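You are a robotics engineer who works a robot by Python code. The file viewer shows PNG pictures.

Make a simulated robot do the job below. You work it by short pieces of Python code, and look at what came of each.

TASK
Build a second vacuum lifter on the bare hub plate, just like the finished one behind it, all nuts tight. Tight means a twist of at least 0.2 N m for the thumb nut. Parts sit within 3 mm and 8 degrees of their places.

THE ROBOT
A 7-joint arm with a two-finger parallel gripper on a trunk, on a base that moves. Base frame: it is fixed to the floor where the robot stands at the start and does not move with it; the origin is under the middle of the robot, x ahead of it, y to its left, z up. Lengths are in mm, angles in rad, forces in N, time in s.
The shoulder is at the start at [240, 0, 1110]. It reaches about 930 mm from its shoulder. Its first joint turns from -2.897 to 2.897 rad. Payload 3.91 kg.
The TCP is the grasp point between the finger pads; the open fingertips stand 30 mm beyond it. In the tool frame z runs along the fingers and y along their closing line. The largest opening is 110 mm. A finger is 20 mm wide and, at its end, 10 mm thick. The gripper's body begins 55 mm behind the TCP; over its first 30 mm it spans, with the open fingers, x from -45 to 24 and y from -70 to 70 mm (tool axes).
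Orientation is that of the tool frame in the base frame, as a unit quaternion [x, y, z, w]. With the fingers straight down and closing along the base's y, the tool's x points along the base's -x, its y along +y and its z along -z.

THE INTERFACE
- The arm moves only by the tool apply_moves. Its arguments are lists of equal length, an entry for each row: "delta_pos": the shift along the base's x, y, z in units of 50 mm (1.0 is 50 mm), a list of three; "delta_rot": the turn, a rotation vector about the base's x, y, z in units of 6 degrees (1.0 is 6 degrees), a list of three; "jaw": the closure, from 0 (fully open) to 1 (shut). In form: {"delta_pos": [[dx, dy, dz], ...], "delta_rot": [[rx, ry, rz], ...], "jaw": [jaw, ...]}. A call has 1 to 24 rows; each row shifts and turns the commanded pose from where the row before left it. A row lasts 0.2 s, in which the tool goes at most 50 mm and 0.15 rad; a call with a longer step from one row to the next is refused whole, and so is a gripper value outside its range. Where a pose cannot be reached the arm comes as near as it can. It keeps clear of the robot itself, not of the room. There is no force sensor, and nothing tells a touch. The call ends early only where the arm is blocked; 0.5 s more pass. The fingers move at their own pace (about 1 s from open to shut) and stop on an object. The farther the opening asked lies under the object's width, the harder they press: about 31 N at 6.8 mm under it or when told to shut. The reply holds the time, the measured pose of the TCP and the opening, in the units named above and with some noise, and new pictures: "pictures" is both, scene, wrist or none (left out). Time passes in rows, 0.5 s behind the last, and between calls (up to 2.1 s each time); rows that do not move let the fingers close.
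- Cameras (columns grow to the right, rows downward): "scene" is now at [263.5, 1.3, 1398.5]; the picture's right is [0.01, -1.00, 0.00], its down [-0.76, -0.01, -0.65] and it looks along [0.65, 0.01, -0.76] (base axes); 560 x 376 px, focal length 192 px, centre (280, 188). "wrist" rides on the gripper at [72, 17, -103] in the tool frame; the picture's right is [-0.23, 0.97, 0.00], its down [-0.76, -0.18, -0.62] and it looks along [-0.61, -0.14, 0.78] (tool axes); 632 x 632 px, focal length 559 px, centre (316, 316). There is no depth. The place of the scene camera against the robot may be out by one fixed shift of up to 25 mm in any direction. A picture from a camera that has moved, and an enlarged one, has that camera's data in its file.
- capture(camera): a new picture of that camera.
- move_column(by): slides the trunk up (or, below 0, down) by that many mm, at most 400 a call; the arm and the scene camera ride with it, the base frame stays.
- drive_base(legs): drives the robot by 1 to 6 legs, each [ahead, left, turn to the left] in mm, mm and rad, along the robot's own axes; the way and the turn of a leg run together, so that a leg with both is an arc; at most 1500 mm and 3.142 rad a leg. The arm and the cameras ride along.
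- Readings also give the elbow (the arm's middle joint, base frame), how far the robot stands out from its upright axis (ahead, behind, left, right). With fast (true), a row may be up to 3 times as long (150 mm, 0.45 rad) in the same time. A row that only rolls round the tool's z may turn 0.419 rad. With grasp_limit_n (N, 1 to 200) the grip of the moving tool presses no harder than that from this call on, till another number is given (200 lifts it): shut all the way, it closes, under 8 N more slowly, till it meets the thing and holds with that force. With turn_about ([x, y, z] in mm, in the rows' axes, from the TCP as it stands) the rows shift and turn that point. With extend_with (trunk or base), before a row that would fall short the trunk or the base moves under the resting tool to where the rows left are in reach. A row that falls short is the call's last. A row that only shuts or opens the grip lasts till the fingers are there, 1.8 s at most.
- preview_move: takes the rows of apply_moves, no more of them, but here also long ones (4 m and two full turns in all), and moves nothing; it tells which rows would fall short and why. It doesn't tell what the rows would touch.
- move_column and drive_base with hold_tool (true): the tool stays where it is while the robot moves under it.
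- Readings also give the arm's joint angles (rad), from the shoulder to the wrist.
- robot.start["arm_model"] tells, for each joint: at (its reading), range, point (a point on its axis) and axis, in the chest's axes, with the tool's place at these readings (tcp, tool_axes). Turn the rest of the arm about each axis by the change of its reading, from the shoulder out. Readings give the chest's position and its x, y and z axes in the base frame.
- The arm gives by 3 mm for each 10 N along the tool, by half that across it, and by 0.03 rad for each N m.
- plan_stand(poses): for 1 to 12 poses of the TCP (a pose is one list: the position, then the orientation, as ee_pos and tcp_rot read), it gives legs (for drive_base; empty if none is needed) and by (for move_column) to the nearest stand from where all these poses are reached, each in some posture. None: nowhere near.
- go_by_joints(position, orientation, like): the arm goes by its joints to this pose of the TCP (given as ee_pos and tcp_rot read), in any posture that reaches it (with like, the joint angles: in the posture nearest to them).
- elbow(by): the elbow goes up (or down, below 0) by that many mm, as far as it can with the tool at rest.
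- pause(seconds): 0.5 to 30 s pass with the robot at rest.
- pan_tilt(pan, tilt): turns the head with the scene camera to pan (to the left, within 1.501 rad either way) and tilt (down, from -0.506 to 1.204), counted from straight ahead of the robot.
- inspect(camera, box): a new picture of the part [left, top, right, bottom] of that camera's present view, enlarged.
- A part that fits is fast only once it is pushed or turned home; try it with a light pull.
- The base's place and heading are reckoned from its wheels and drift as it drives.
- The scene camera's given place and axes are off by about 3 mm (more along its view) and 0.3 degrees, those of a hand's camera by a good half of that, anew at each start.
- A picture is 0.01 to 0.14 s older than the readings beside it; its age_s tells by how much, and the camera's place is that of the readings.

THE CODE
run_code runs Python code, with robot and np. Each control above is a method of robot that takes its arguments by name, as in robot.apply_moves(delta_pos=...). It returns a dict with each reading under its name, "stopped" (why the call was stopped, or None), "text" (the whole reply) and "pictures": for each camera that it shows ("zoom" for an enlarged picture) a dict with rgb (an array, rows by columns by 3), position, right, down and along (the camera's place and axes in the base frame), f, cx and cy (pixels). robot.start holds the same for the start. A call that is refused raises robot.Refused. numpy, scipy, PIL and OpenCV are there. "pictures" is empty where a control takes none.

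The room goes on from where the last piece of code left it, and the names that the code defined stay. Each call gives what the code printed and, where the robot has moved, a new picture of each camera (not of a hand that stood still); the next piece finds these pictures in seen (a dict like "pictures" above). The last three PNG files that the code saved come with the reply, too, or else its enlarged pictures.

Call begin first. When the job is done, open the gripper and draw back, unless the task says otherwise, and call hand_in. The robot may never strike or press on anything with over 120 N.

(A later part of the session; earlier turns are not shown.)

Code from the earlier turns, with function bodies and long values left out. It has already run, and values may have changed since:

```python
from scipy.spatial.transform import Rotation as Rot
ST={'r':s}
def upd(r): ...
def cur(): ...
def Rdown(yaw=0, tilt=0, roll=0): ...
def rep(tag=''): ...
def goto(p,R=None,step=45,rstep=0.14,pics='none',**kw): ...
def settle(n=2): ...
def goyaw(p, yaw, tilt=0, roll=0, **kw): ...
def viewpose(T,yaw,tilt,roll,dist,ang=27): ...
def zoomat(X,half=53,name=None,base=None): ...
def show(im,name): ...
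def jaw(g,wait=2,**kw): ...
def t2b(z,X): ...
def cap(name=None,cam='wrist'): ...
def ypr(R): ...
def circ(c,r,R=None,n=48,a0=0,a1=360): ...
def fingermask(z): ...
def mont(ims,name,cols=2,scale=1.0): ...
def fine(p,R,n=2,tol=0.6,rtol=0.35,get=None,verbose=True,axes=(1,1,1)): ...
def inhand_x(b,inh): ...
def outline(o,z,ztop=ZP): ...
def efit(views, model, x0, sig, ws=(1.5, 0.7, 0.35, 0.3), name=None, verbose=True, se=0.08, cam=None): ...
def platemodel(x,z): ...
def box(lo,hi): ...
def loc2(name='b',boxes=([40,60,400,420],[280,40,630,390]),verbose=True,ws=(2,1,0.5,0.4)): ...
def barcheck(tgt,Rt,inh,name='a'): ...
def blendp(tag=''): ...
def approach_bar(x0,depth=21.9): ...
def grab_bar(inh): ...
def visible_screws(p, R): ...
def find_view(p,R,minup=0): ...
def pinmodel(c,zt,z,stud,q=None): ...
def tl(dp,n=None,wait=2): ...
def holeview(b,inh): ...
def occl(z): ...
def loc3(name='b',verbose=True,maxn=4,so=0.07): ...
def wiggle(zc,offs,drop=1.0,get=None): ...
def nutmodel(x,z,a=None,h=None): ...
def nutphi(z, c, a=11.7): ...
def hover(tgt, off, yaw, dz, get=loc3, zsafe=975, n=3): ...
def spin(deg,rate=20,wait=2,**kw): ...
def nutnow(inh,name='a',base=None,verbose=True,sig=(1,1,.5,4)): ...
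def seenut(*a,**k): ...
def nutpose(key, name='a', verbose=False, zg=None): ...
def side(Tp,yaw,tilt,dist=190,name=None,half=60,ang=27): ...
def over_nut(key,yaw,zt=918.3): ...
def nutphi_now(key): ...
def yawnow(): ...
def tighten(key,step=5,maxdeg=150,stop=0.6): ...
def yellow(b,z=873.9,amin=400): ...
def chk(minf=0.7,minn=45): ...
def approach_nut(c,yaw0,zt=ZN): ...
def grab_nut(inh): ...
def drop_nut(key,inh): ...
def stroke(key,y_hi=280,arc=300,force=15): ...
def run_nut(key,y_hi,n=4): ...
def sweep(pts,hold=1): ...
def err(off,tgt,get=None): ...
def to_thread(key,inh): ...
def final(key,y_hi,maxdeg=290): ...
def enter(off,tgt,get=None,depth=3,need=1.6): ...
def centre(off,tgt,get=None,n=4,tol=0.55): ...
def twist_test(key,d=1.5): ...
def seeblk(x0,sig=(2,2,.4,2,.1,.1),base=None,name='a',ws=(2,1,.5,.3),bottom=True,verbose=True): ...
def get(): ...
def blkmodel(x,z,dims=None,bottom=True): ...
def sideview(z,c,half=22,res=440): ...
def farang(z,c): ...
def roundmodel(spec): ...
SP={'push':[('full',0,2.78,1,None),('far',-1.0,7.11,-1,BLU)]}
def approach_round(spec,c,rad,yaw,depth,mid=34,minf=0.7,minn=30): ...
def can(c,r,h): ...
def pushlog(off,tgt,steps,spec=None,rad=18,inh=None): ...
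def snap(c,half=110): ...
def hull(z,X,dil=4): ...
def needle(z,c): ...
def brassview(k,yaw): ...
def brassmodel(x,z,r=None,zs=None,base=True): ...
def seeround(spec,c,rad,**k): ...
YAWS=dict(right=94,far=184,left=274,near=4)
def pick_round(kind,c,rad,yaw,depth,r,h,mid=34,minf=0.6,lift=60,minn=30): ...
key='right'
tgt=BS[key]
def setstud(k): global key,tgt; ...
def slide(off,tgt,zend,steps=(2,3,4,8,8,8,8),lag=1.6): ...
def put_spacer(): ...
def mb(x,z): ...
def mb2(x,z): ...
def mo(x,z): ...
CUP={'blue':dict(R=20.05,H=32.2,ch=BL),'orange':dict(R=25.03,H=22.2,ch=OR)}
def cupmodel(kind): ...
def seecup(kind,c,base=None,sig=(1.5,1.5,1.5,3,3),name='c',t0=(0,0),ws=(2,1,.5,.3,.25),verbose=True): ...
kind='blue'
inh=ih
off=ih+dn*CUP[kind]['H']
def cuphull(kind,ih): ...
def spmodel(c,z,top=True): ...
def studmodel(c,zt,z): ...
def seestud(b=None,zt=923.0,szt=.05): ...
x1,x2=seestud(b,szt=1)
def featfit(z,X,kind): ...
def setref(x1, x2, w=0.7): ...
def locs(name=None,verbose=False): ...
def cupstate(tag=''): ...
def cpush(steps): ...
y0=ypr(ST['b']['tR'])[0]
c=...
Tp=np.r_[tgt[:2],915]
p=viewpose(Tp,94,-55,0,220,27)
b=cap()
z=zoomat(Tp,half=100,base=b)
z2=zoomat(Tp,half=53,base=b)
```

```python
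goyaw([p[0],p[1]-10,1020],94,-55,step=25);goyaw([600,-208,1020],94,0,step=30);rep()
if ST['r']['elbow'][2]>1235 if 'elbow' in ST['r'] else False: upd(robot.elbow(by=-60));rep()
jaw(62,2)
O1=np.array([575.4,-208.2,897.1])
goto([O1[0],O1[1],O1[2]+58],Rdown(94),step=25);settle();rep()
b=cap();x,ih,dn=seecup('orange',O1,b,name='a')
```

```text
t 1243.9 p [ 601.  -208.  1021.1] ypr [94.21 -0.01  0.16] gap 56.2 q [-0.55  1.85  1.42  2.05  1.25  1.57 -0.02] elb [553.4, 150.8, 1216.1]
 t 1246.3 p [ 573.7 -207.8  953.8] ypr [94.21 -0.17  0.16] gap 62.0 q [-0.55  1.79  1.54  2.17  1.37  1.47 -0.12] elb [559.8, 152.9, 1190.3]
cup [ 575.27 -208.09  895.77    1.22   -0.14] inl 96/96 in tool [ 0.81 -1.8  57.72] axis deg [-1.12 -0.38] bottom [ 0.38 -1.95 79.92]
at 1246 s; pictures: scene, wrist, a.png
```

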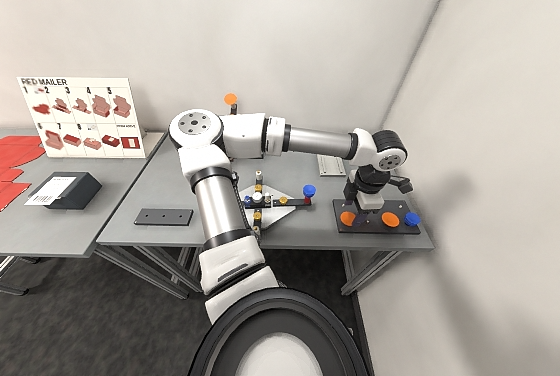

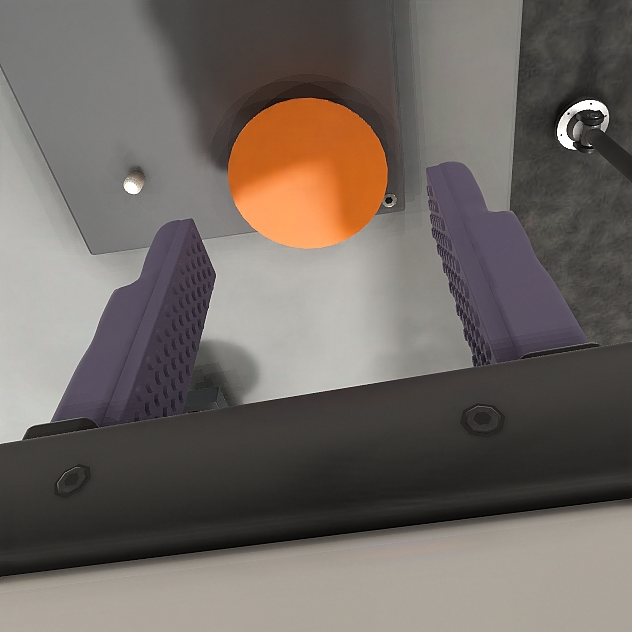

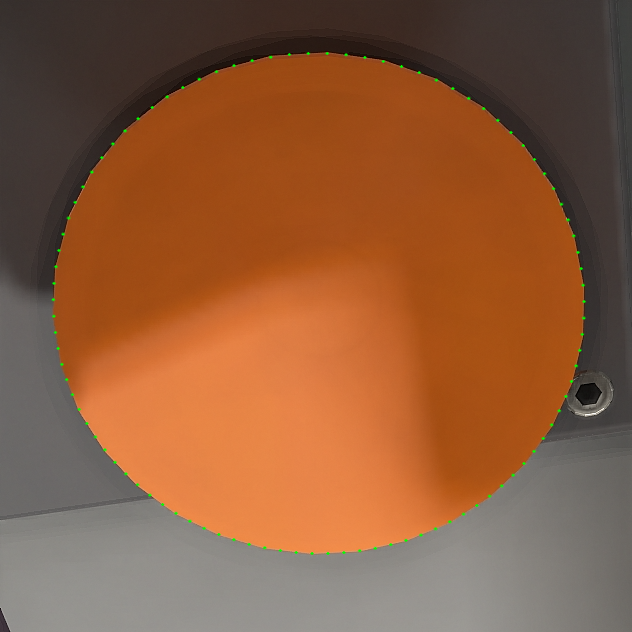

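```python
SP['orange']=[('full',0,24.9,-1,[1,.5,-1])]
def calO(b,zfix=897.0):
    z=zoomat(np.r_[O1[:2],894],int(559*30/((O1-b['position'])@b['along'])),base=b);fingermask(z);z['fm']=z['fm']|occl(z)
    def m(x,z):
        c=np.r_[x[:2],zfix];a=farang(z,c)
        return [(circ(c,x[2],None,48,a-90,a+93),-1,[1,.5,-1]),(circ(c+[0,0,x[3]],x[2],None,48,a+100,a+263),-1,[1,.5,-1])]
    return efit([z],m,[O1[0],O1[1],25,0],[2,2,.5,1],ws=(2,1,.5,.3,.25),name='a')
print(calO(b))
inh=approach_round(SP['orange'],O1,30,94,14,mid=38,minf=0.6,minn=25)
b=cap();print(calO(b),b['tp']);z=zoomat(O1+[0,-24,0],53,base=b);show(z['rgb'],'c')
```

```text
fit [ 575.2  -208.41   24.87   -1.22] n 96 inl 94 med 0.029
[ 575.2  -208.41   24.87   -1.22]
part [ 575.17 -208.62  897.12] inl 28/40 in tool [ 1.34 -1.67 56.38]
part [ 575.22 -208.22  897.17] inl 18/40 in tool [-0.24 -0.24 37.72]
Traceback (most recent call last):
  File "code169", line 9, in <module>
    inh=approach_round(SP['orange'],O1,30,94,14,mid=38,minf=0.6,minn=25)
  File "code110", line 6, in approach_round
    goto([x1[0],x1[1],zt+mid],Rdown(yaw),step=20);settle();x2,_=seeround(spec,x1,rad,sig=(2,2,.05));chk(minf,minn)
                                                                                                    ~~~^^^^^^^^^^^
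  File "code79", line 3, in chk
    assert ST['npts']>=minn and ST['inl']>=minf*ST['npts'],'poor fit %d/%d'%(ST['inl'],ST['npts'])
           ^^^^^^^^^^^^^^^^^^^^^^^^^^^^^^^^^^^^^^^^^^^^^^^
AssertionError: poor fit 18/40
at 1247 s; pictures: scene, wrist, a.png
```

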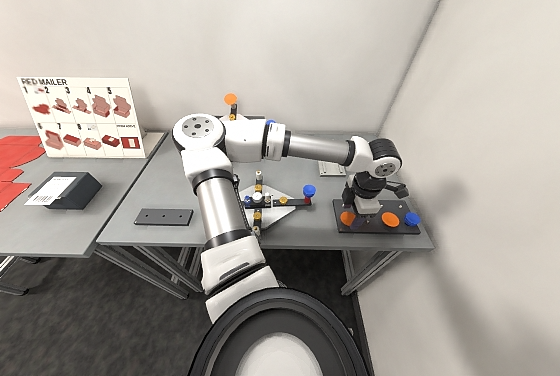

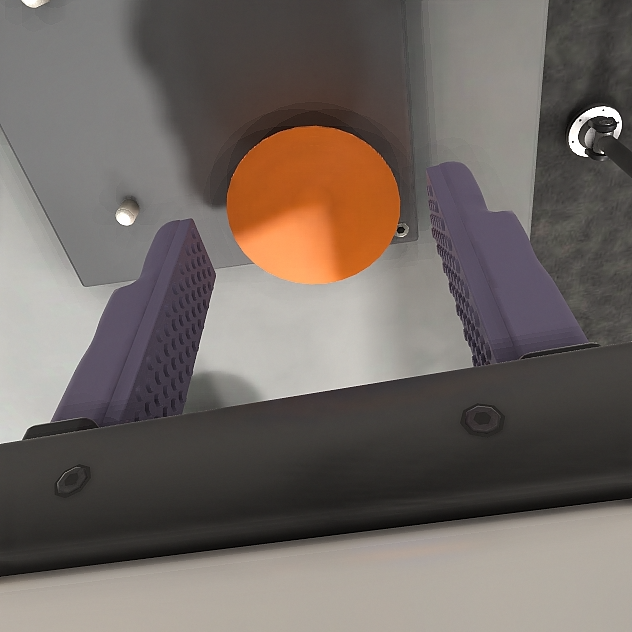

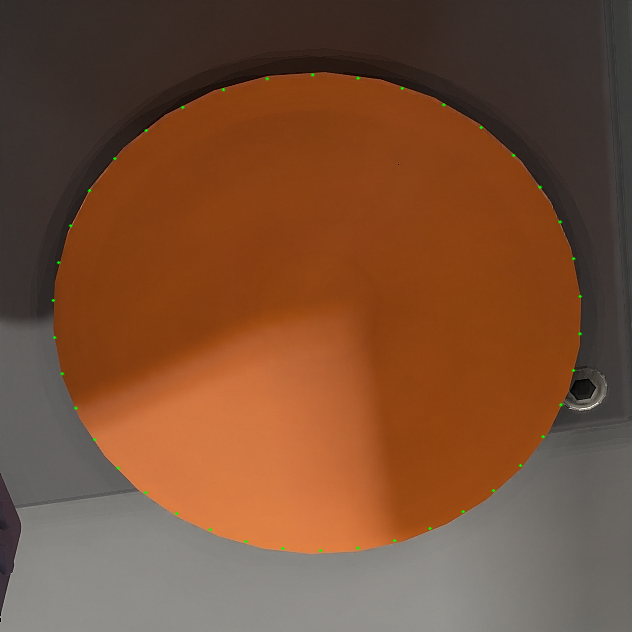

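```python
OC=[1,.5,-1];CUP['orange']['R']=24.92
SP['orange']=[('far',0,24.92,-1,OC),('near',-1.1,24.92,-1,OC)]
_cm=cupmodel
def cupmodel(kind):
    if kind=='blue': return _cm(kind)
    C=CUP[kind]
    def model(x,z):
        c=np.array(x[:3]);Rr=Rot.from_rotvec(np.radians([x[3],x[4],0]));a=farang(z,z['c0'])
        return [(circ(c,C['R'],Rr,56,a-95,a+98),-1,OC),(circ(c+Rr.apply([0,0,-C.get('band',1.1)]),C['R'],Rr,44,a+105,a+258),-1,OC)]
    return model
inh=approach_round(SP['orange'],O1,30,94,14,mid=38,minf=0.6,minn=25)
b=cap();print(calO(b),b['tp']);x,ih0,dn0=seecup('orange',t2b(b,inh),b,name='c')
```

```text
part [ 575.26 -207.95  897.13] inl 72/72 in tool [-0.52 -0.29 37.75]
part [ 574.98 -208.5   897.28] inl 65/72 in tool [-0.01  0.59 38.16]
part [ 574.94 -208.66  897.62] inl 72/72 in tool [ 0.16  0.63 37.83]
part [ 574.94 -208.66  897.62] inl 72/72 in tool [ 0.16  0.63 37.83]
part [ 574.9  -208.5   897.72] inl 71/71 in tool [ 0.42 -1.75 14.37]
part [ 575.44 -208.72  897.35] inl 72/72 in tool [ 0.29  1.59 14.35]
part [ 575.18 -208.45  897.27] inl 72/72 in tool [ 0.42 -0.7  14.22]
fine: left [ 0.7  -0.37 -0.22] [-0.   -0.12 -0.04] after 3
fit [ 575.21 -208.26   24.96   -1.19] n 93 inl 91 med 0.029
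[ 575.21 -208.26   24.96   -1.19] [ 574.48 -208.08  911.48]
cup [ 575.2  -208.37  897.11    0.22    0.01] inl 96/96 in tool [ 0.34 -0.73 14.37] axis deg [-0.21 -0.12] bottom [ 0.26 -0.78 36.57]
at 1251 s; pictures: scene, wrist, a.png, c.png
```

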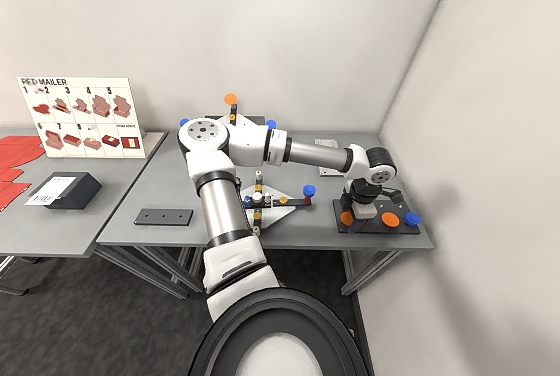

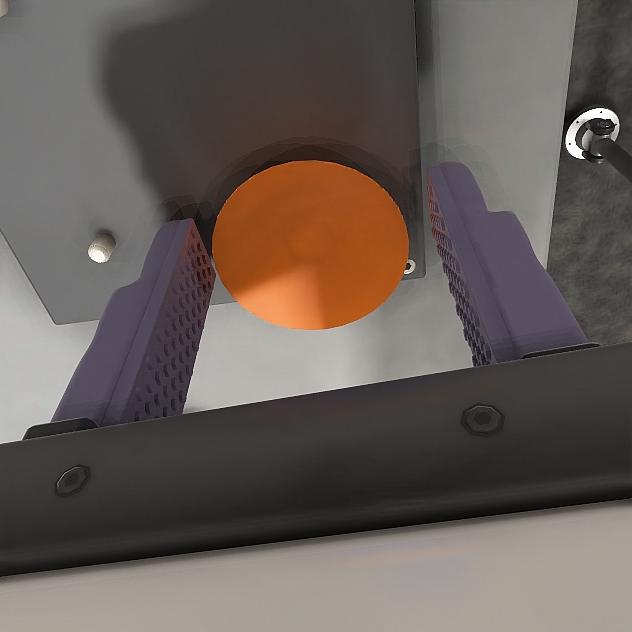

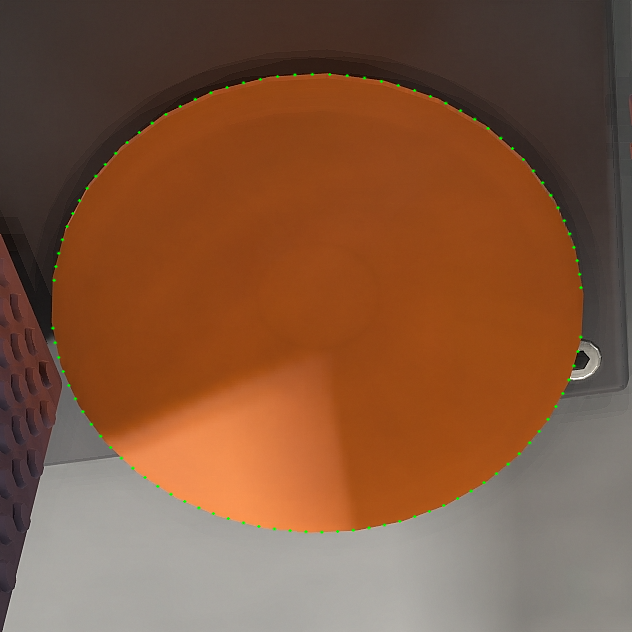

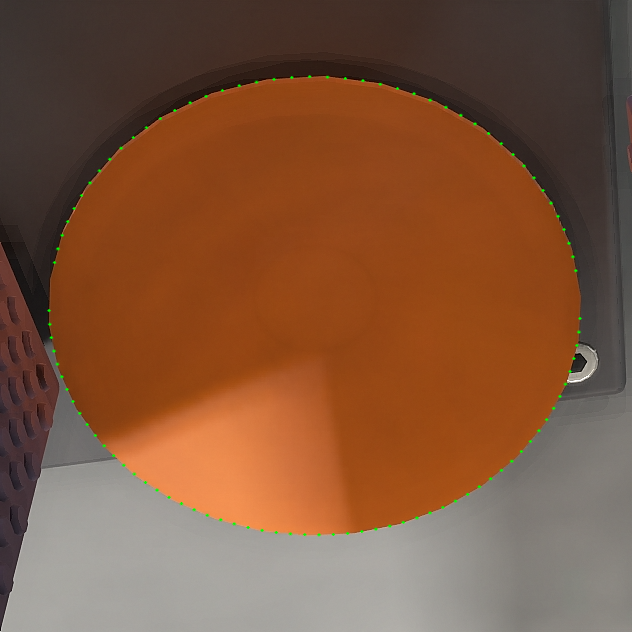

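```python
CUP['orange']['band']=1.2;SP['orange']=[('far',0,24.93,-1,OC),('near',-1.2,24.93,-1,OC)];CUP['orange']['R']=24.94
def gripcup(k,inh0):
    global kind,inh,off
    kind=k;ih=inh0
    for i in range(4):
        b=cap();x,ih,dn=seecup(kind,t2b(b,ih),b,name=None)
        if abs(ih[1]-0.15)<0.6: break
        d=b['tR'].apply([0,np.sign(ih[1]-0.15),0]);j=int(np.argmax(abs(d[:2])));s=np.zeros(3);s[j]=np.sign(d[j]);tl(s,1)
    print('gap',jaw(0,3));b=cap();x,ih,dn=seecup(kind,t2b(b,ih),b,name=None)
    tl((0,0,3),3);b=cap();x,ih,dn=seecup(kind,t2b(b,ih),b,name=None)
    tl((0,0,12),4);b=cap();x,ih,dn=seecup(kind,t2b(b,ih),b,name=None)
    tl((0,0,80));b=cap();x,ih,dn=seecup(kind,t2b(b,ih),b,name='c');rep()
    inh=ih;off=ih+dn*CUP[kind]['H'];ST['held']=[cuphull(kind,ih)]
gripcup('orange',ih0)
```

```text
cup [ 575.22 -208.28  897.01    0.13    0.02] inl 96/96 in tool [ 0.26 -0.75 14.47] axis deg [-0.13 -0.1 ] bottom [ 0.21 -0.79 36.67]
cup [ 575.36 -208.28  896.87    0.13   -0.  ] inl 100/100 in tool [ 0.19  0.32 14.52] axis deg [-0.12 -0.12] bottom [ 0.14  0.27 36.72]
gap 47.4
cup [ 575.53 -208.25  897.03    0.13   -0.48] inl 73/73 in tool [ 0.17  0.12 14.29] axis deg [-0.12 -0.58] bottom [ 0.12 -0.11 36.49]
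cup [ 575.4  -208.14  899.43    0.14   -0.46] inl 72/73 in tool [ 0.18  0.12 14.26] axis deg [-0.09 -0.56] bottom [ 0.15 -0.09 36.46]
cup [ 575.5  -209.11  911.88    0.13   -0.51] inl 73/73 in tool [ 0.17  0.11 14.31] axis deg [-0.11 -0.59] bottom [ 0.13 -0.12 36.51]
cup [ 575.05 -208.27  992.54    0.24   -0.64] inl 72/74 in tool [ 0.1   0.05 14.46] axis deg [-0.1 -0.8] bottom [ 0.06 -0.26 36.66]
 t 1257.3 p [ 575.9 -208.3 1005.6] ypr [93.97 -0.01  0.16] gap 47.4 q [-0.55  1.84  1.43  2.14  1.26  1.54 -0.1 ] elb [548.5, 152.4, 1209.2]
at 1257 s; pictures: scene, wrist, c.png
```

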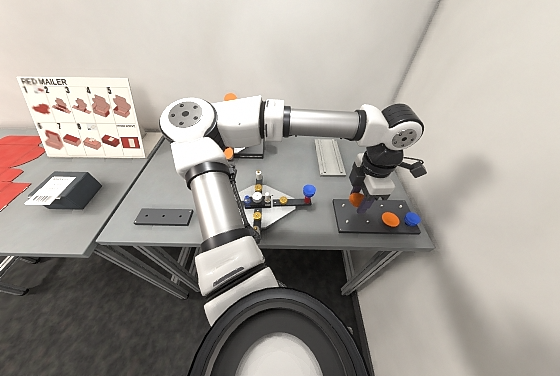

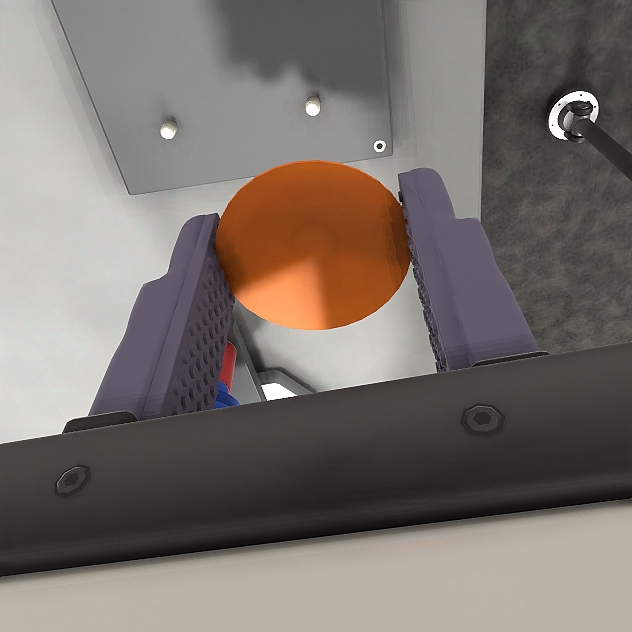

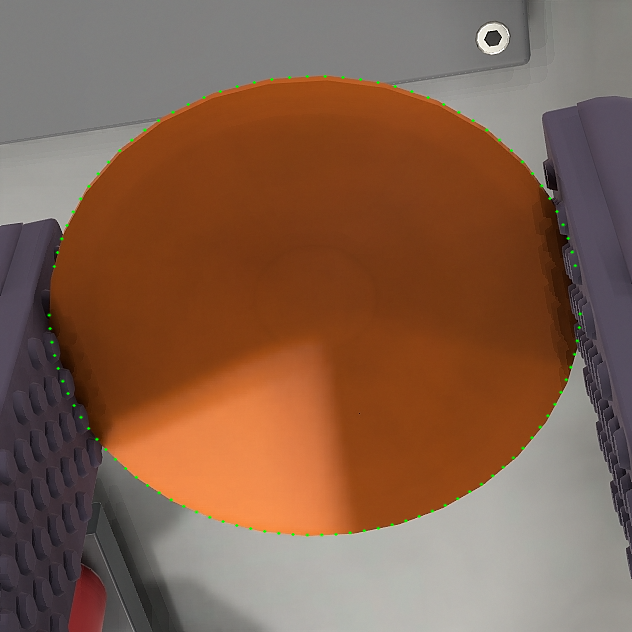

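```python
def overstud(k,yaw,z=1025):
    global inh,off,x1,x2
    setstud(k);YAWS[k]=yaw;R=Rdown(yaw);p=tgt-R.apply(off)
    q_,_=cur();goto([q_[0],q_[1],z],step=20)
    goyaw([p[0],p[1],z],yaw,step=25,rstep=0.1);settle(3);rep()
    b=cap();x,ih,dn=seecup(kind,t2b(b,inh),b,name='c');inh=ih;off=ih+dn*CUP[kind]['H'];ST['held']=[cuphull(kind,ih)]
    x1,x2=seestud(b,zt=922.6,szt=.05);setref(x1,x2)
overstud('far',4)
```

```text
t 1262.3 p [ 752.    84.  1024.9] ypr [ 4.01 -0.35  0.22] gap 47.4 q [-1.02  1.72  1.4   1.69  1.41  1.72  2.38] elb [454.5, 286.3, 1168.3]
cup [ 751.66   85.79 1009.68   -0.36   -1.01] inl 72/74 in tool [-0.12  0.1  14.77] axis deg [-0.54 -0.59] bottom [-0.32 -0.13 36.96]
fit [751.73  85.86] n 100 inl 100 med 0.043
fit [751.6   85.76 922.6 ] n 44 inl 40 med 0.027
spacer-stud [0.13 0.1 ]
at 1262 s; pictures: scene, wrist, c.png, a.png
```

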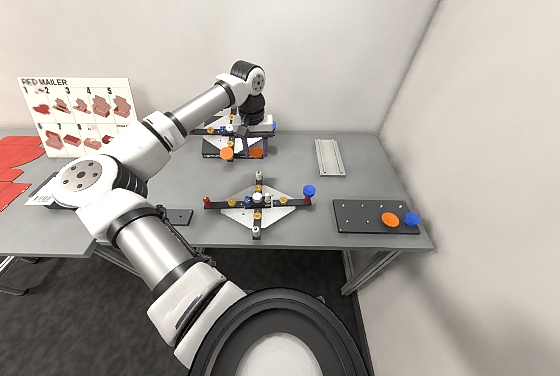

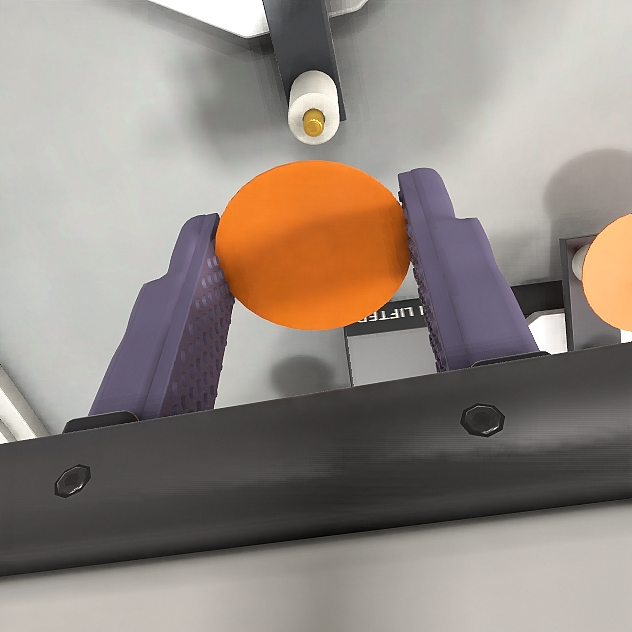

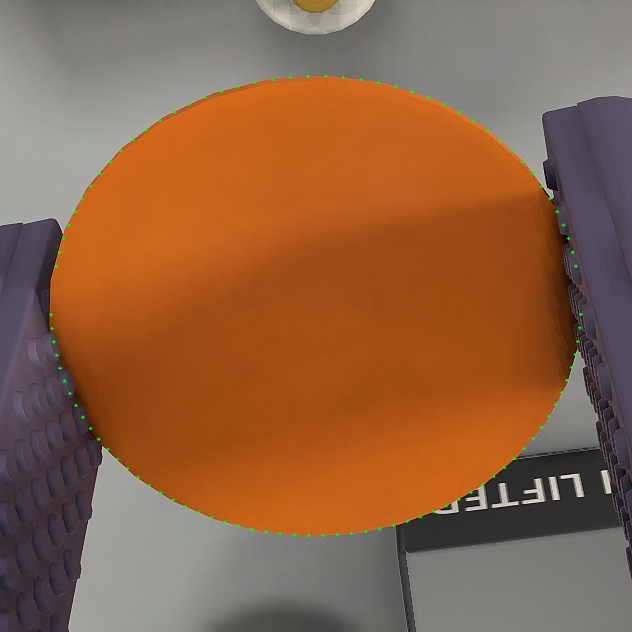

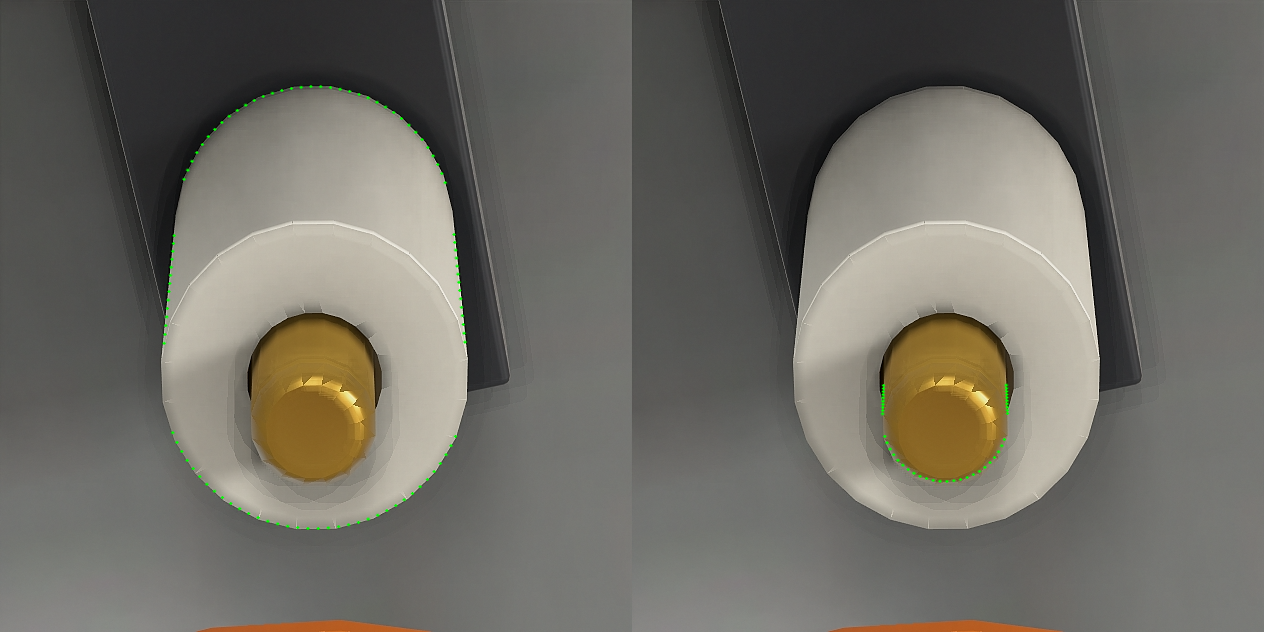

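```python
def tostud():
    R=Rdown(YAWS[key]);p=tgt-R.apply(off)
    goto(p+[0,0,22],R,step=25);settle()
    b=fine(p+[0,0,4],R,n=4,get=lambda:locs('a',True),tol=0.55);print(t2b(b,off)-tgt)
    ST['cmd']=0;return cupstate()
off=np.array([0.0,-0.1,36.7]);inh=np.array([0.1,0.1,14.5])
tostud();cpush([-2,-1,-1,-1,-1]);show(ST['b']['rgb'],'c')
```

```text
corr [0.64 0.4 ] 62 62
corr [0.43 0.22] 46 46
corr [0.49 0.1 ] 46 46
corr [0.67 0.28] 43 43
corr [0.45 0.22] 43 43
fine: left [ 0.18  0.42 -0.04] [-0.13 -0.13 -0.07] after 4
[-0.26 -0.34  4.04]
 cmd 0 tool err [-0.26 -0.34  4.04] cup err [-0.12 -0.34  3.95] dih [-0.1  -0.01  0.09] axis [-0.36 -0.51] tilt [-0.36 -0.26] gap 47.4 n 43 72
 cmd -2 tool err [-1.21 -0.38  1.84] cup err [-1.08 -0.37  1.76] dih [-0.09 -0.01  0.07] axis [-0.35 -0.51] tilt [-0.3  -0.28] gap 47.4 n 37 72
 cmd -3 tool err [-0.92 -0.39  0.15] cup err [-0.8  -0.39  0.08] dih [-0.09 -0.01  0.07] axis [-0.34 -0.49] tilt [-0.32 -0.22] gap 47.4 n 37 72
 cmd -4 tool err [-0.91 -0.4   0.15] cup err [-0.79 -0.4   0.08] dih [-0.09 -0.01  0.07] axis [-0.34 -0.51] tilt [-0.34 -0.22] gap 47.4 n 37 72
 cmd -5 tool err [-0.93 -0.42  0.11] cup err [-0.8  -0.41  0.03] dih [-0.09 -0.01  0.08] axis [-0.35 -0.5 ] tilt [-0.3  -0.32] gap 47.4 n 37 72
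 cmd -6 tool err [-0.91 -0.43  0.05] cup err [-0.79 -0.42 -0.01] dih [-0.09 -0.01  0.06] axis [-0.35 -0.51] tilt [-0.31 -0.34] gap 47.4 n 37 72
at 1270 s; pictures: scene, wrist, a.png, c.png
```

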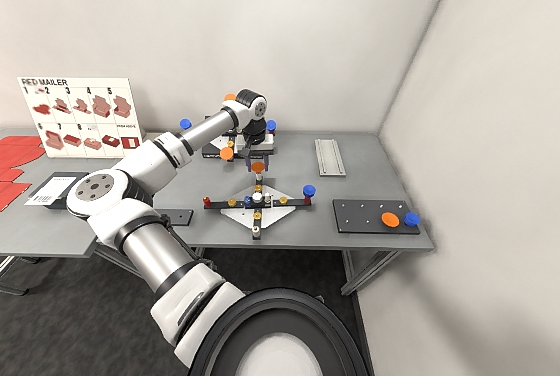

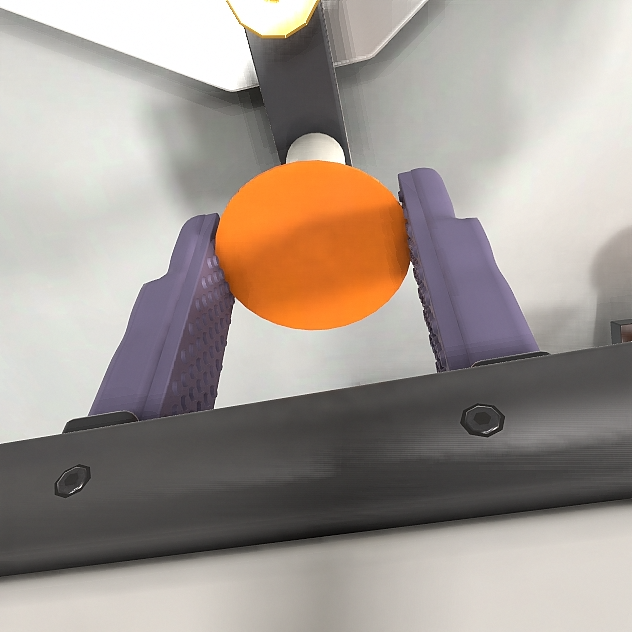

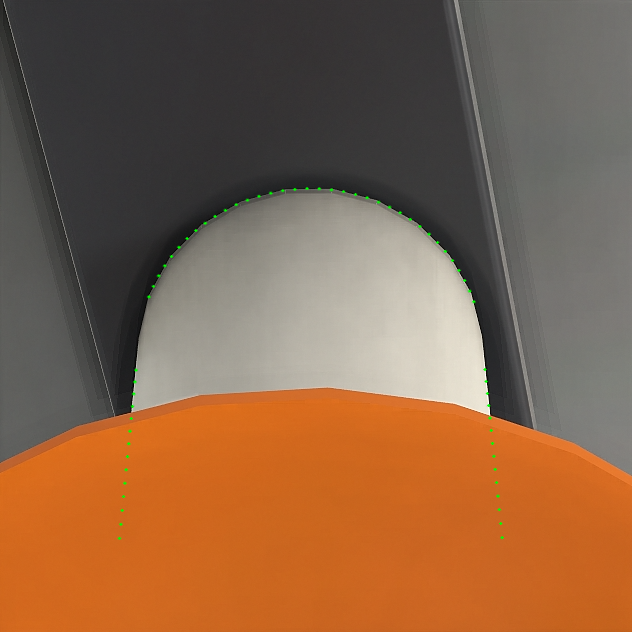

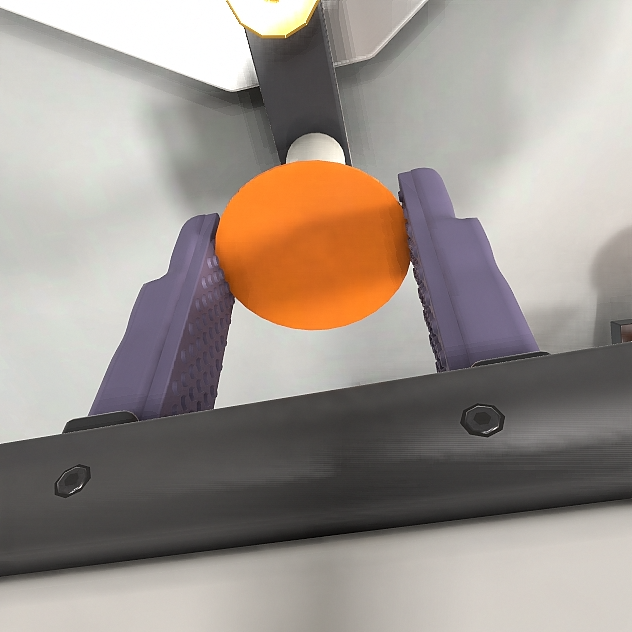

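```python
tl((1,0,1),1);ST['cmd']+=1;cupstate();show(ST['b']['rgb'],'c')
```

```text
cmd -5 tool err [-0.2  -0.2  -0.02] cup err [-0.06 -0.2  -0.1 ] dih [-0.1  -0.01  0.08] axis [-0.37 -0.52] tilt [-0.34 -0.32] gap 47.4 n 39 72
at 1271 s; pictures: scene, wrist, c.png
```

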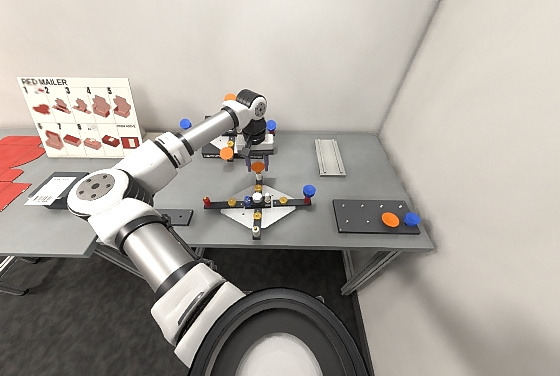

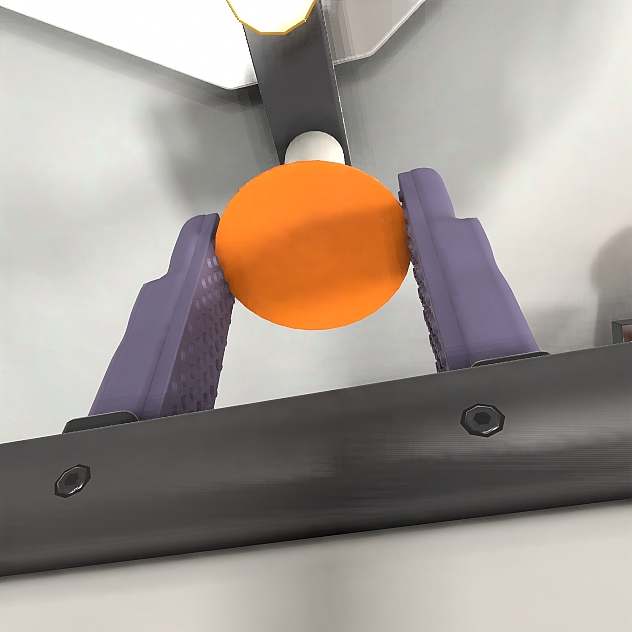

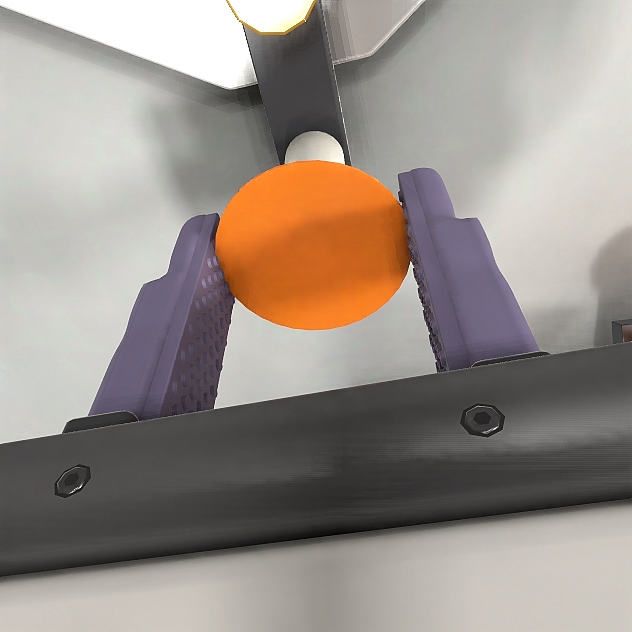

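```python
e,_,_=cpush([-1])
if e[2]>-0.9:
    tl((0,1,0),1);e,_,_=cupstate()
show(ST['b']['rgb'],'c')
```

```text
cmd -6 tool err [-0.23 -0.15 -0.81] cup err [-0.08 -0.15 -0.9 ] dih [-0.1  -0.01  0.08] axis [-0.37 -0.51] tilt [-0.38 -0.32] gap 47.4 n 38 72
 cmd -6 tool err [ 0.17  0.36 -1.63] cup err [ 0.32  0.35 -1.72] dih [-0.1  -0.02  0.09] axis [-0.38 -0.52] tilt [-0.48 -0.35] gap 47.4 n 38 72
at 1272 s; pictures: scene, wrist, c.png
```

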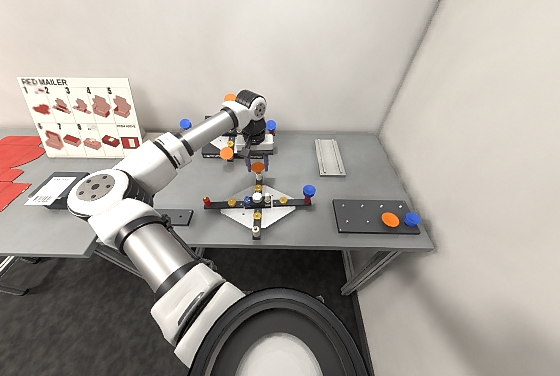

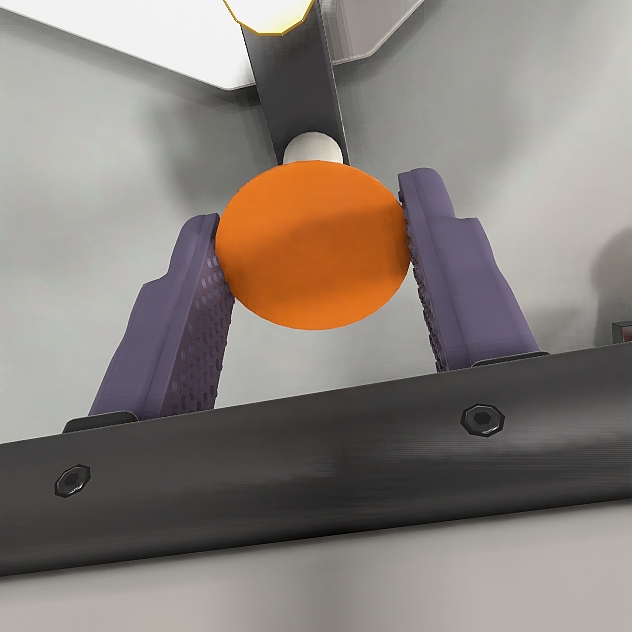

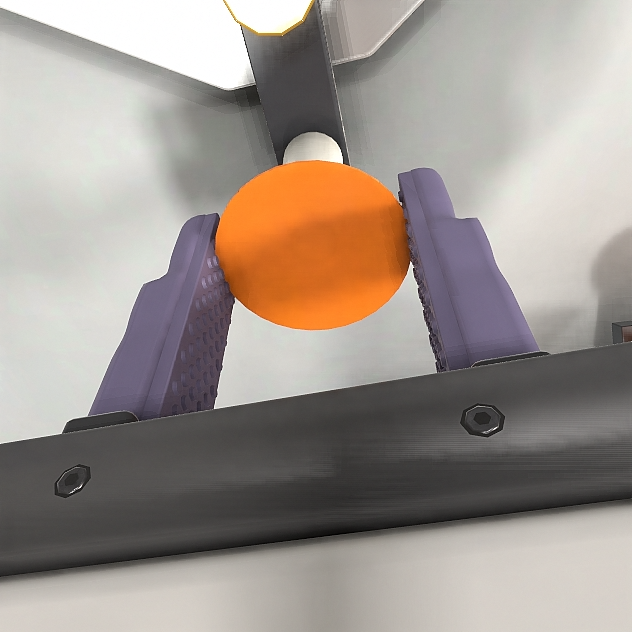

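```python
cpush([-2,-2,-1,-1,-1,-1,-2,-2,-2]);print('pull');cpush([6,2,1,1]);show(ST['b']['rgb'],'c')
```

```text
cmd -8 tool err [ 0.15  0.36 -3.4 ] cup err [ 0.29  0.36 -3.48] dih [-0.1  -0.01  0.08] axis [-0.38 -0.53] tilt [-0.4  -0.32] gap 47.4 n 36 72
 cmd -10 tool err [ 0.18  0.31 -5.68] cup err [ 0.32  0.31 -5.75] dih [-0.09 -0.01  0.08] axis [-0.38 -0.52] tilt [-0.38 -0.33] gap 47.4 n 36 72
 cmd -11 tool err [ 0.39  0.25 -7.22] cup err [ 0.53  0.25 -7.3 ] dih [-0.1  -0.01  0.08] axis [-0.39 -0.54] tilt [-0.43 -0.32] gap 47.4 n 36 72
 cmd -12 tool err [ 0.17  0.25 -7.64] cup err [ 0.32  0.26 -7.72] dih [-0.1  -0.01  0.08] axis [-0.39 -0.51] tilt [-0.36 -0.34] gap 47.4 n 36 72
 cmd -13 tool err [ 0.34  0.06 -7.5 ] cup err [ 0.51  0.05 -7.59] dih [-0.11 -0.02  0.1 ] axis [-0.41 -0.5 ] tilt [-0.12 -0.45] gap 47.4 n 36 73
 cmd -14 tool err [ 0.34  0.05 -7.5 ] cup err [ 0.53  0.05 -7.62] dih [-0.12 -0.02  0.12] axis [-0.44 -0.5 ] tilt [-0.11 -0.48] gap 47.4 n 36 73
 cmd -16 tool err [ 0.51  0.   -7.92] cup err [ 0.69  0.01 -8.03] dih [-0.11 -0.02  0.11] axis [-0.42 -0.5 ] tilt [-0.06 -0.46] gap 47.4 n 36 73
 cmd -18 tool err [ 0.49  0.02 -7.88] cup err [ 0.65  0.02 -7.98] dih [-0.11 -0.02  0.1 ] axis [-0.39 -0.5 ] tilt [-0.09 -0.51] gap 47.4 n 36 73
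 cmd -20 tool err [ 0.65  0.   -8.18] cup err [ 0.79  0.01 -8.27] dih [-0.11 -0.01  0.09] axis [-0.34 -0.49] tilt [-0.09 -0.43] gap 47.4 n 36 73
pull
 cmd -14 tool err [ 0.63  0.01 -8.14] cup err [ 0.77  0.01 -8.24] dih [-0.11 -0.02  0.1 ] axis [-0.34 -0.48] tilt [-0.1 -0.4] gap 47.4 n 36 73
 cmd -12 tool err [ 0.4   0.03 -7.61] cup err [ 0.55  0.04 -7.71] dih [-0.11 -0.02  0.1 ] axis [-0.37 -0.48] tilt [-0.08 -0.43] gap 47.4 n 36 73
 cmd -11 tool err [ 0.42  0.03 -7.67] cup err [ 0.6   0.03 -7.78] dih [-0.11 -0.02  0.1 ] axis [-0.41 -0.48] tilt [-0.07 -0.4 ] gap 47.4 n 36 73
 cmd -10 tool err [ 0.4   0.02 -7.69] cup err [ 0.59  0.03 -7.79] dih [-0.11 -0.02  0.1 ] axis [-0.45 -0.48] tilt [-0.08 -0.42] gap 47.4 n 36 73
at 1282 s; pictures: scene, wrist, c.png
```

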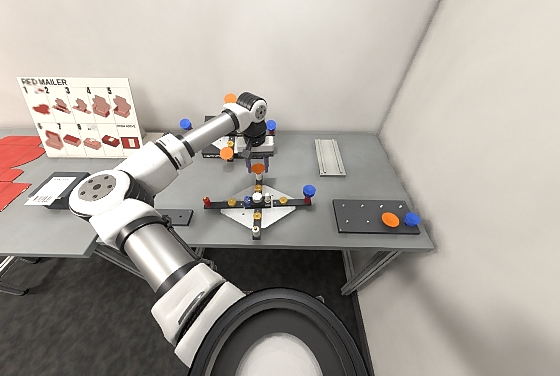

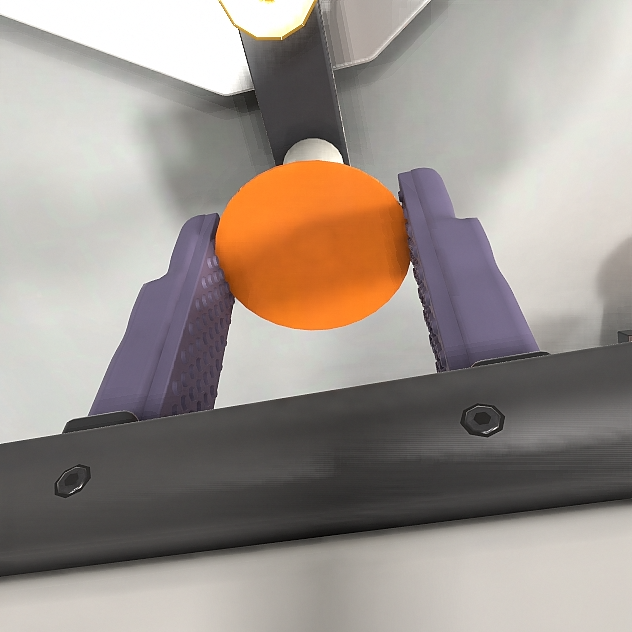

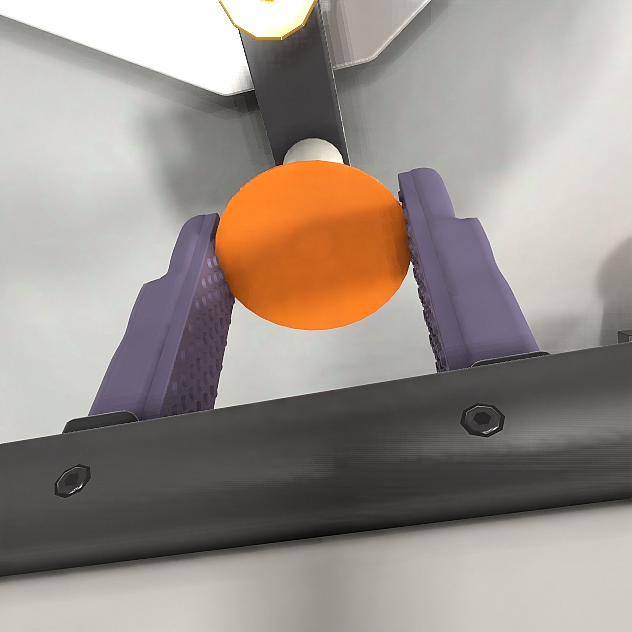

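```python
for i in range(3):
    e,_,_=cpush([1])
    if e[2]>-6.8: break
show(ST['b']['rgb'],'c')
```

```text
cmd -9 tool err [ 0.76  0.16 -4.28] cup err [ 0.9   0.17 -4.33] dih [-0.09 -0.    0.06] axis [-0.4  -0.51] tilt [-0.37 -0.41] gap 47.4 n 36 72
at 1282 s; pictures: scene, wrist, c.png
```

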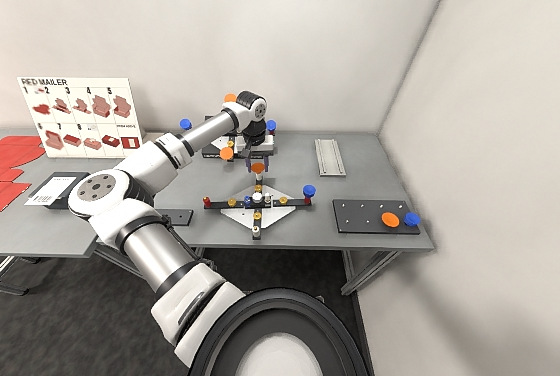

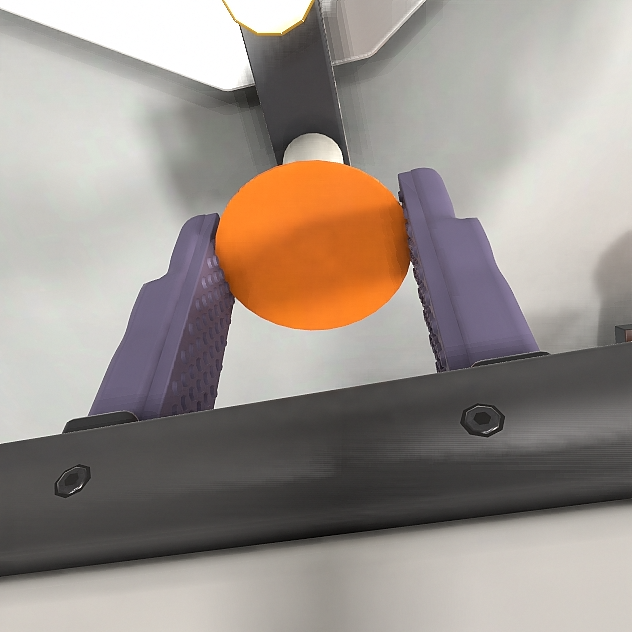

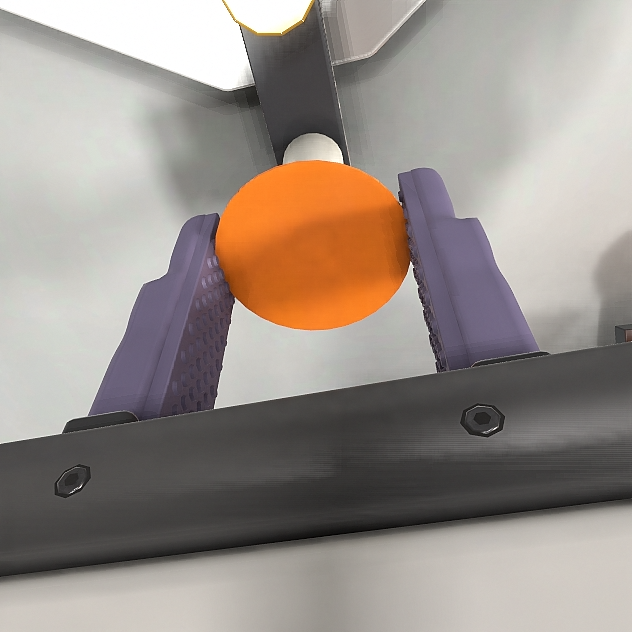

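```python
cpush([-1,-1,-1,-1,-1,-2,-2]);print('pull');cpush([4,2,1,1]);show(ST['b']['rgb'],'c')
```

```text
cmd -10 tool err [ 0.59  0.06 -5.78] cup err [ 0.75  0.07 -5.85] dih [-0.1  -0.01  0.07] axis [-0.43 -0.5 ] tilt [-0.39 -0.33] gap 47.4 n 36 72
 cmd -11 tool err [ 0.4   0.02 -6.46] cup err [ 0.56  0.04 -6.53] dih [-0.09 -0.    0.07] axis [-0.42 -0.5 ] tilt [-0.35 -0.39] gap 47.4 n 36 72
 cmd -12 tool err [ 0.6  -0.01 -7.96] cup err [ 0.79 -0.   -8.06] dih [-0.11 -0.01  0.1 ] axis [-0.45 -0.51] tilt [-0.4  -0.37] gap 47.4 n 36 72
 cmd -13 tool err [-0.15 -0.03 -7.74] cup err [-0.01 -0.02 -7.78] dih [-0.08 -0.01  0.05] axis [-0.42 -0.51] tilt [-0.34 -0.56] gap 47.4 n 36 72
 cmd -14 tool err [-0.13  0.02 -7.74] cup err [ 0.03  0.03 -7.8 ] dih [-0.09 -0.01  0.06] axis [-0.43 -0.52] tilt [-0.35 -0.52] gap 47.4 n 36 72
 cmd -16 tool err [-0.11  0.01 -7.86] cup err [ 0.05  0.02 -7.92] dih [-0.09 -0.    0.06] axis [-0.44 -0.52] tilt [-0.3  -0.57] gap 47.4 n 36 71
 cmd -18 tool err [-0.13  0.02 -7.84] cup err [ 0.03  0.03 -7.9 ] dih [-0.09 -0.    0.06] axis [-0.44 -0.5 ] tilt [-0.3 -0.6] gap 47.4 n 36 72
pull
 cmd -14 tool err [-0.11  0.02 -7.77] cup err [ 0.04  0.03 -7.82] dih [-0.08 -0.01  0.05] axis [-0.43 -0.51] tilt [-0.31 -0.48] gap 47.4 n 36 72
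 cmd -12 tool err [-0.07 -0.01 -7.75] cup err [ 0.11 -0.   -7.83] dih [-0.1  -0.01  0.08] axis [-0.46 -0.5 ] tilt [-0.36 -0.39] gap 47.4 n 36 72
 cmd -11 tool err [ 0.06 -0.03 -7.03] cup err [ 0.22 -0.02 -7.09] dih [-0.09 -0.    0.06] axis [-0.44 -0.51] tilt [-0.36 -0.39] gap 47.4 n 36 72
 cmd -10 tool err [ 0.3  -0.04 -6.44] cup err [ 0.46 -0.03 -6.49] dih [-0.09 -0.01  0.05] axis [-0.44 -0.5 ] tilt [-0.31 -0.35] gap 47.4 n 36 72
at 1290 s; pictures: scene, wrist, c.png
```

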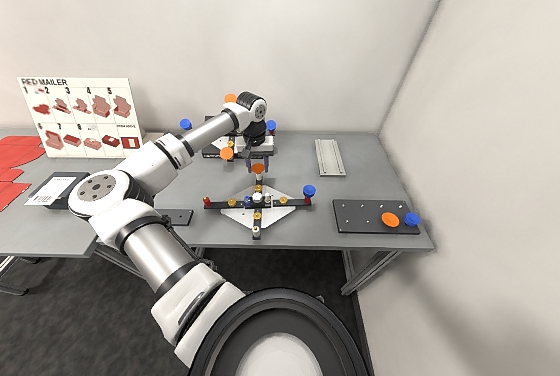

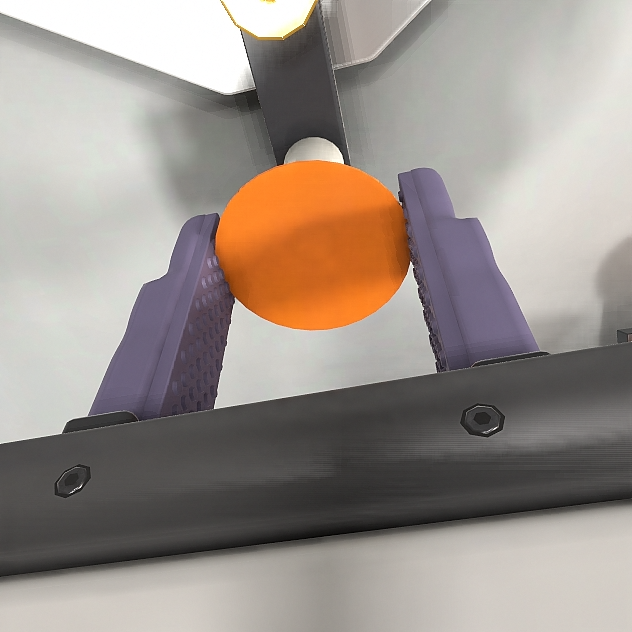

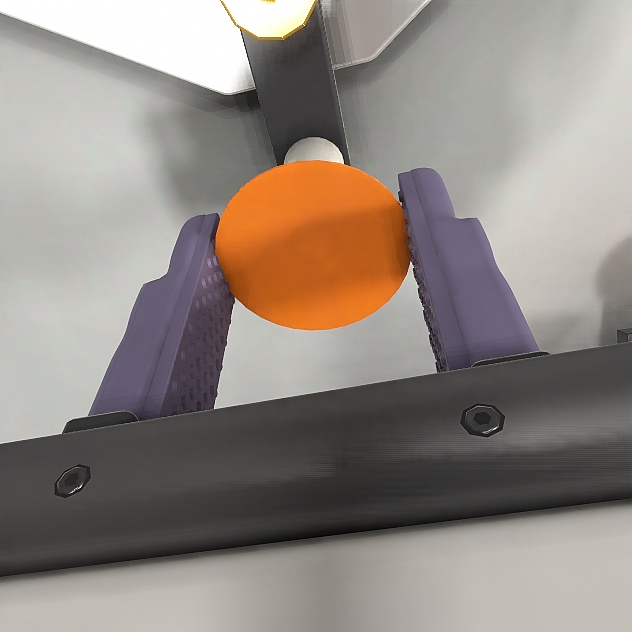

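```python
tl((0,0,6),3);tl((0,0,12),3);settle(3);cupstate()
def cenc(tol=0.5,n=5):
    for i in range(n):
        e,_,_=cupstate('c');e=t2b(ST['b'],off)-tgt
        if abs(e[:2]).max()<tol: break
        tl(np.r_[np.where(abs(e[:2])>tol,-np.sign(e[:2])*np.maximum(1,np.round(abs(e[:2]))),0),0],1)
    return e
def center_enter():
    e,_,_=cupstate();tl((0,0,-round(e[2]-2)),3);e=cenc();ST['cmd']=0;z0=e[2]
    n=int(round(z0+2.2));tl((0,0,-n),n);ST['cmd']-=n;e,_,_=cupstate('in')
    for i in range(5):
        if e[2]<-1.2: return True
        et=t2b(ST['b'],off)-tgt;j=int(np.argmax(abs(et[:2])));s=np.zeros(3);s[j]=-np.sign(et[j]);tl(s,1);e,_,_=cupstate('nudge %s'%s)
    return e[2]<-1.2
print(center_enter());show(ST['b']['rgb'],'c')
```

```text
cmd -10 tool err [-0.06  0.07 11.96] cup err [ 0.13  0.09 11.87] dih [-0.11  0.    0.08] axis [-0.46 -0.51] tilt [-0.32 -0.36] gap 47.4 n 54 72
 cmd -10 tool err [-0.06  0.07 11.96] cup err [ 0.14  0.09 11.87] dih [-0.11 -0.    0.09] axis [-0.47 -0.52] tilt [-0.32 -0.37] gap 47.4 n 54 72
c cmd -10 tool err [0.16 0.22 2.  ] cup err [0.32 0.23 1.95] dih [-0.09 -0.    0.06] axis [-0.43 -0.51] tilt [-0.33 -0.41] gap 47.4 n 42 72
in cmd -4 tool err [ 0.33  0.26 -1.92] cup err [ 0.51  0.27 -2.  ] dih [-0.1  -0.    0.08] axis [-0.46 -0.51] tilt [-0.38 -0.41] gap 47.4 n 38 72
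True
at 1296 s; pictures: scene, wrist, c.png
```

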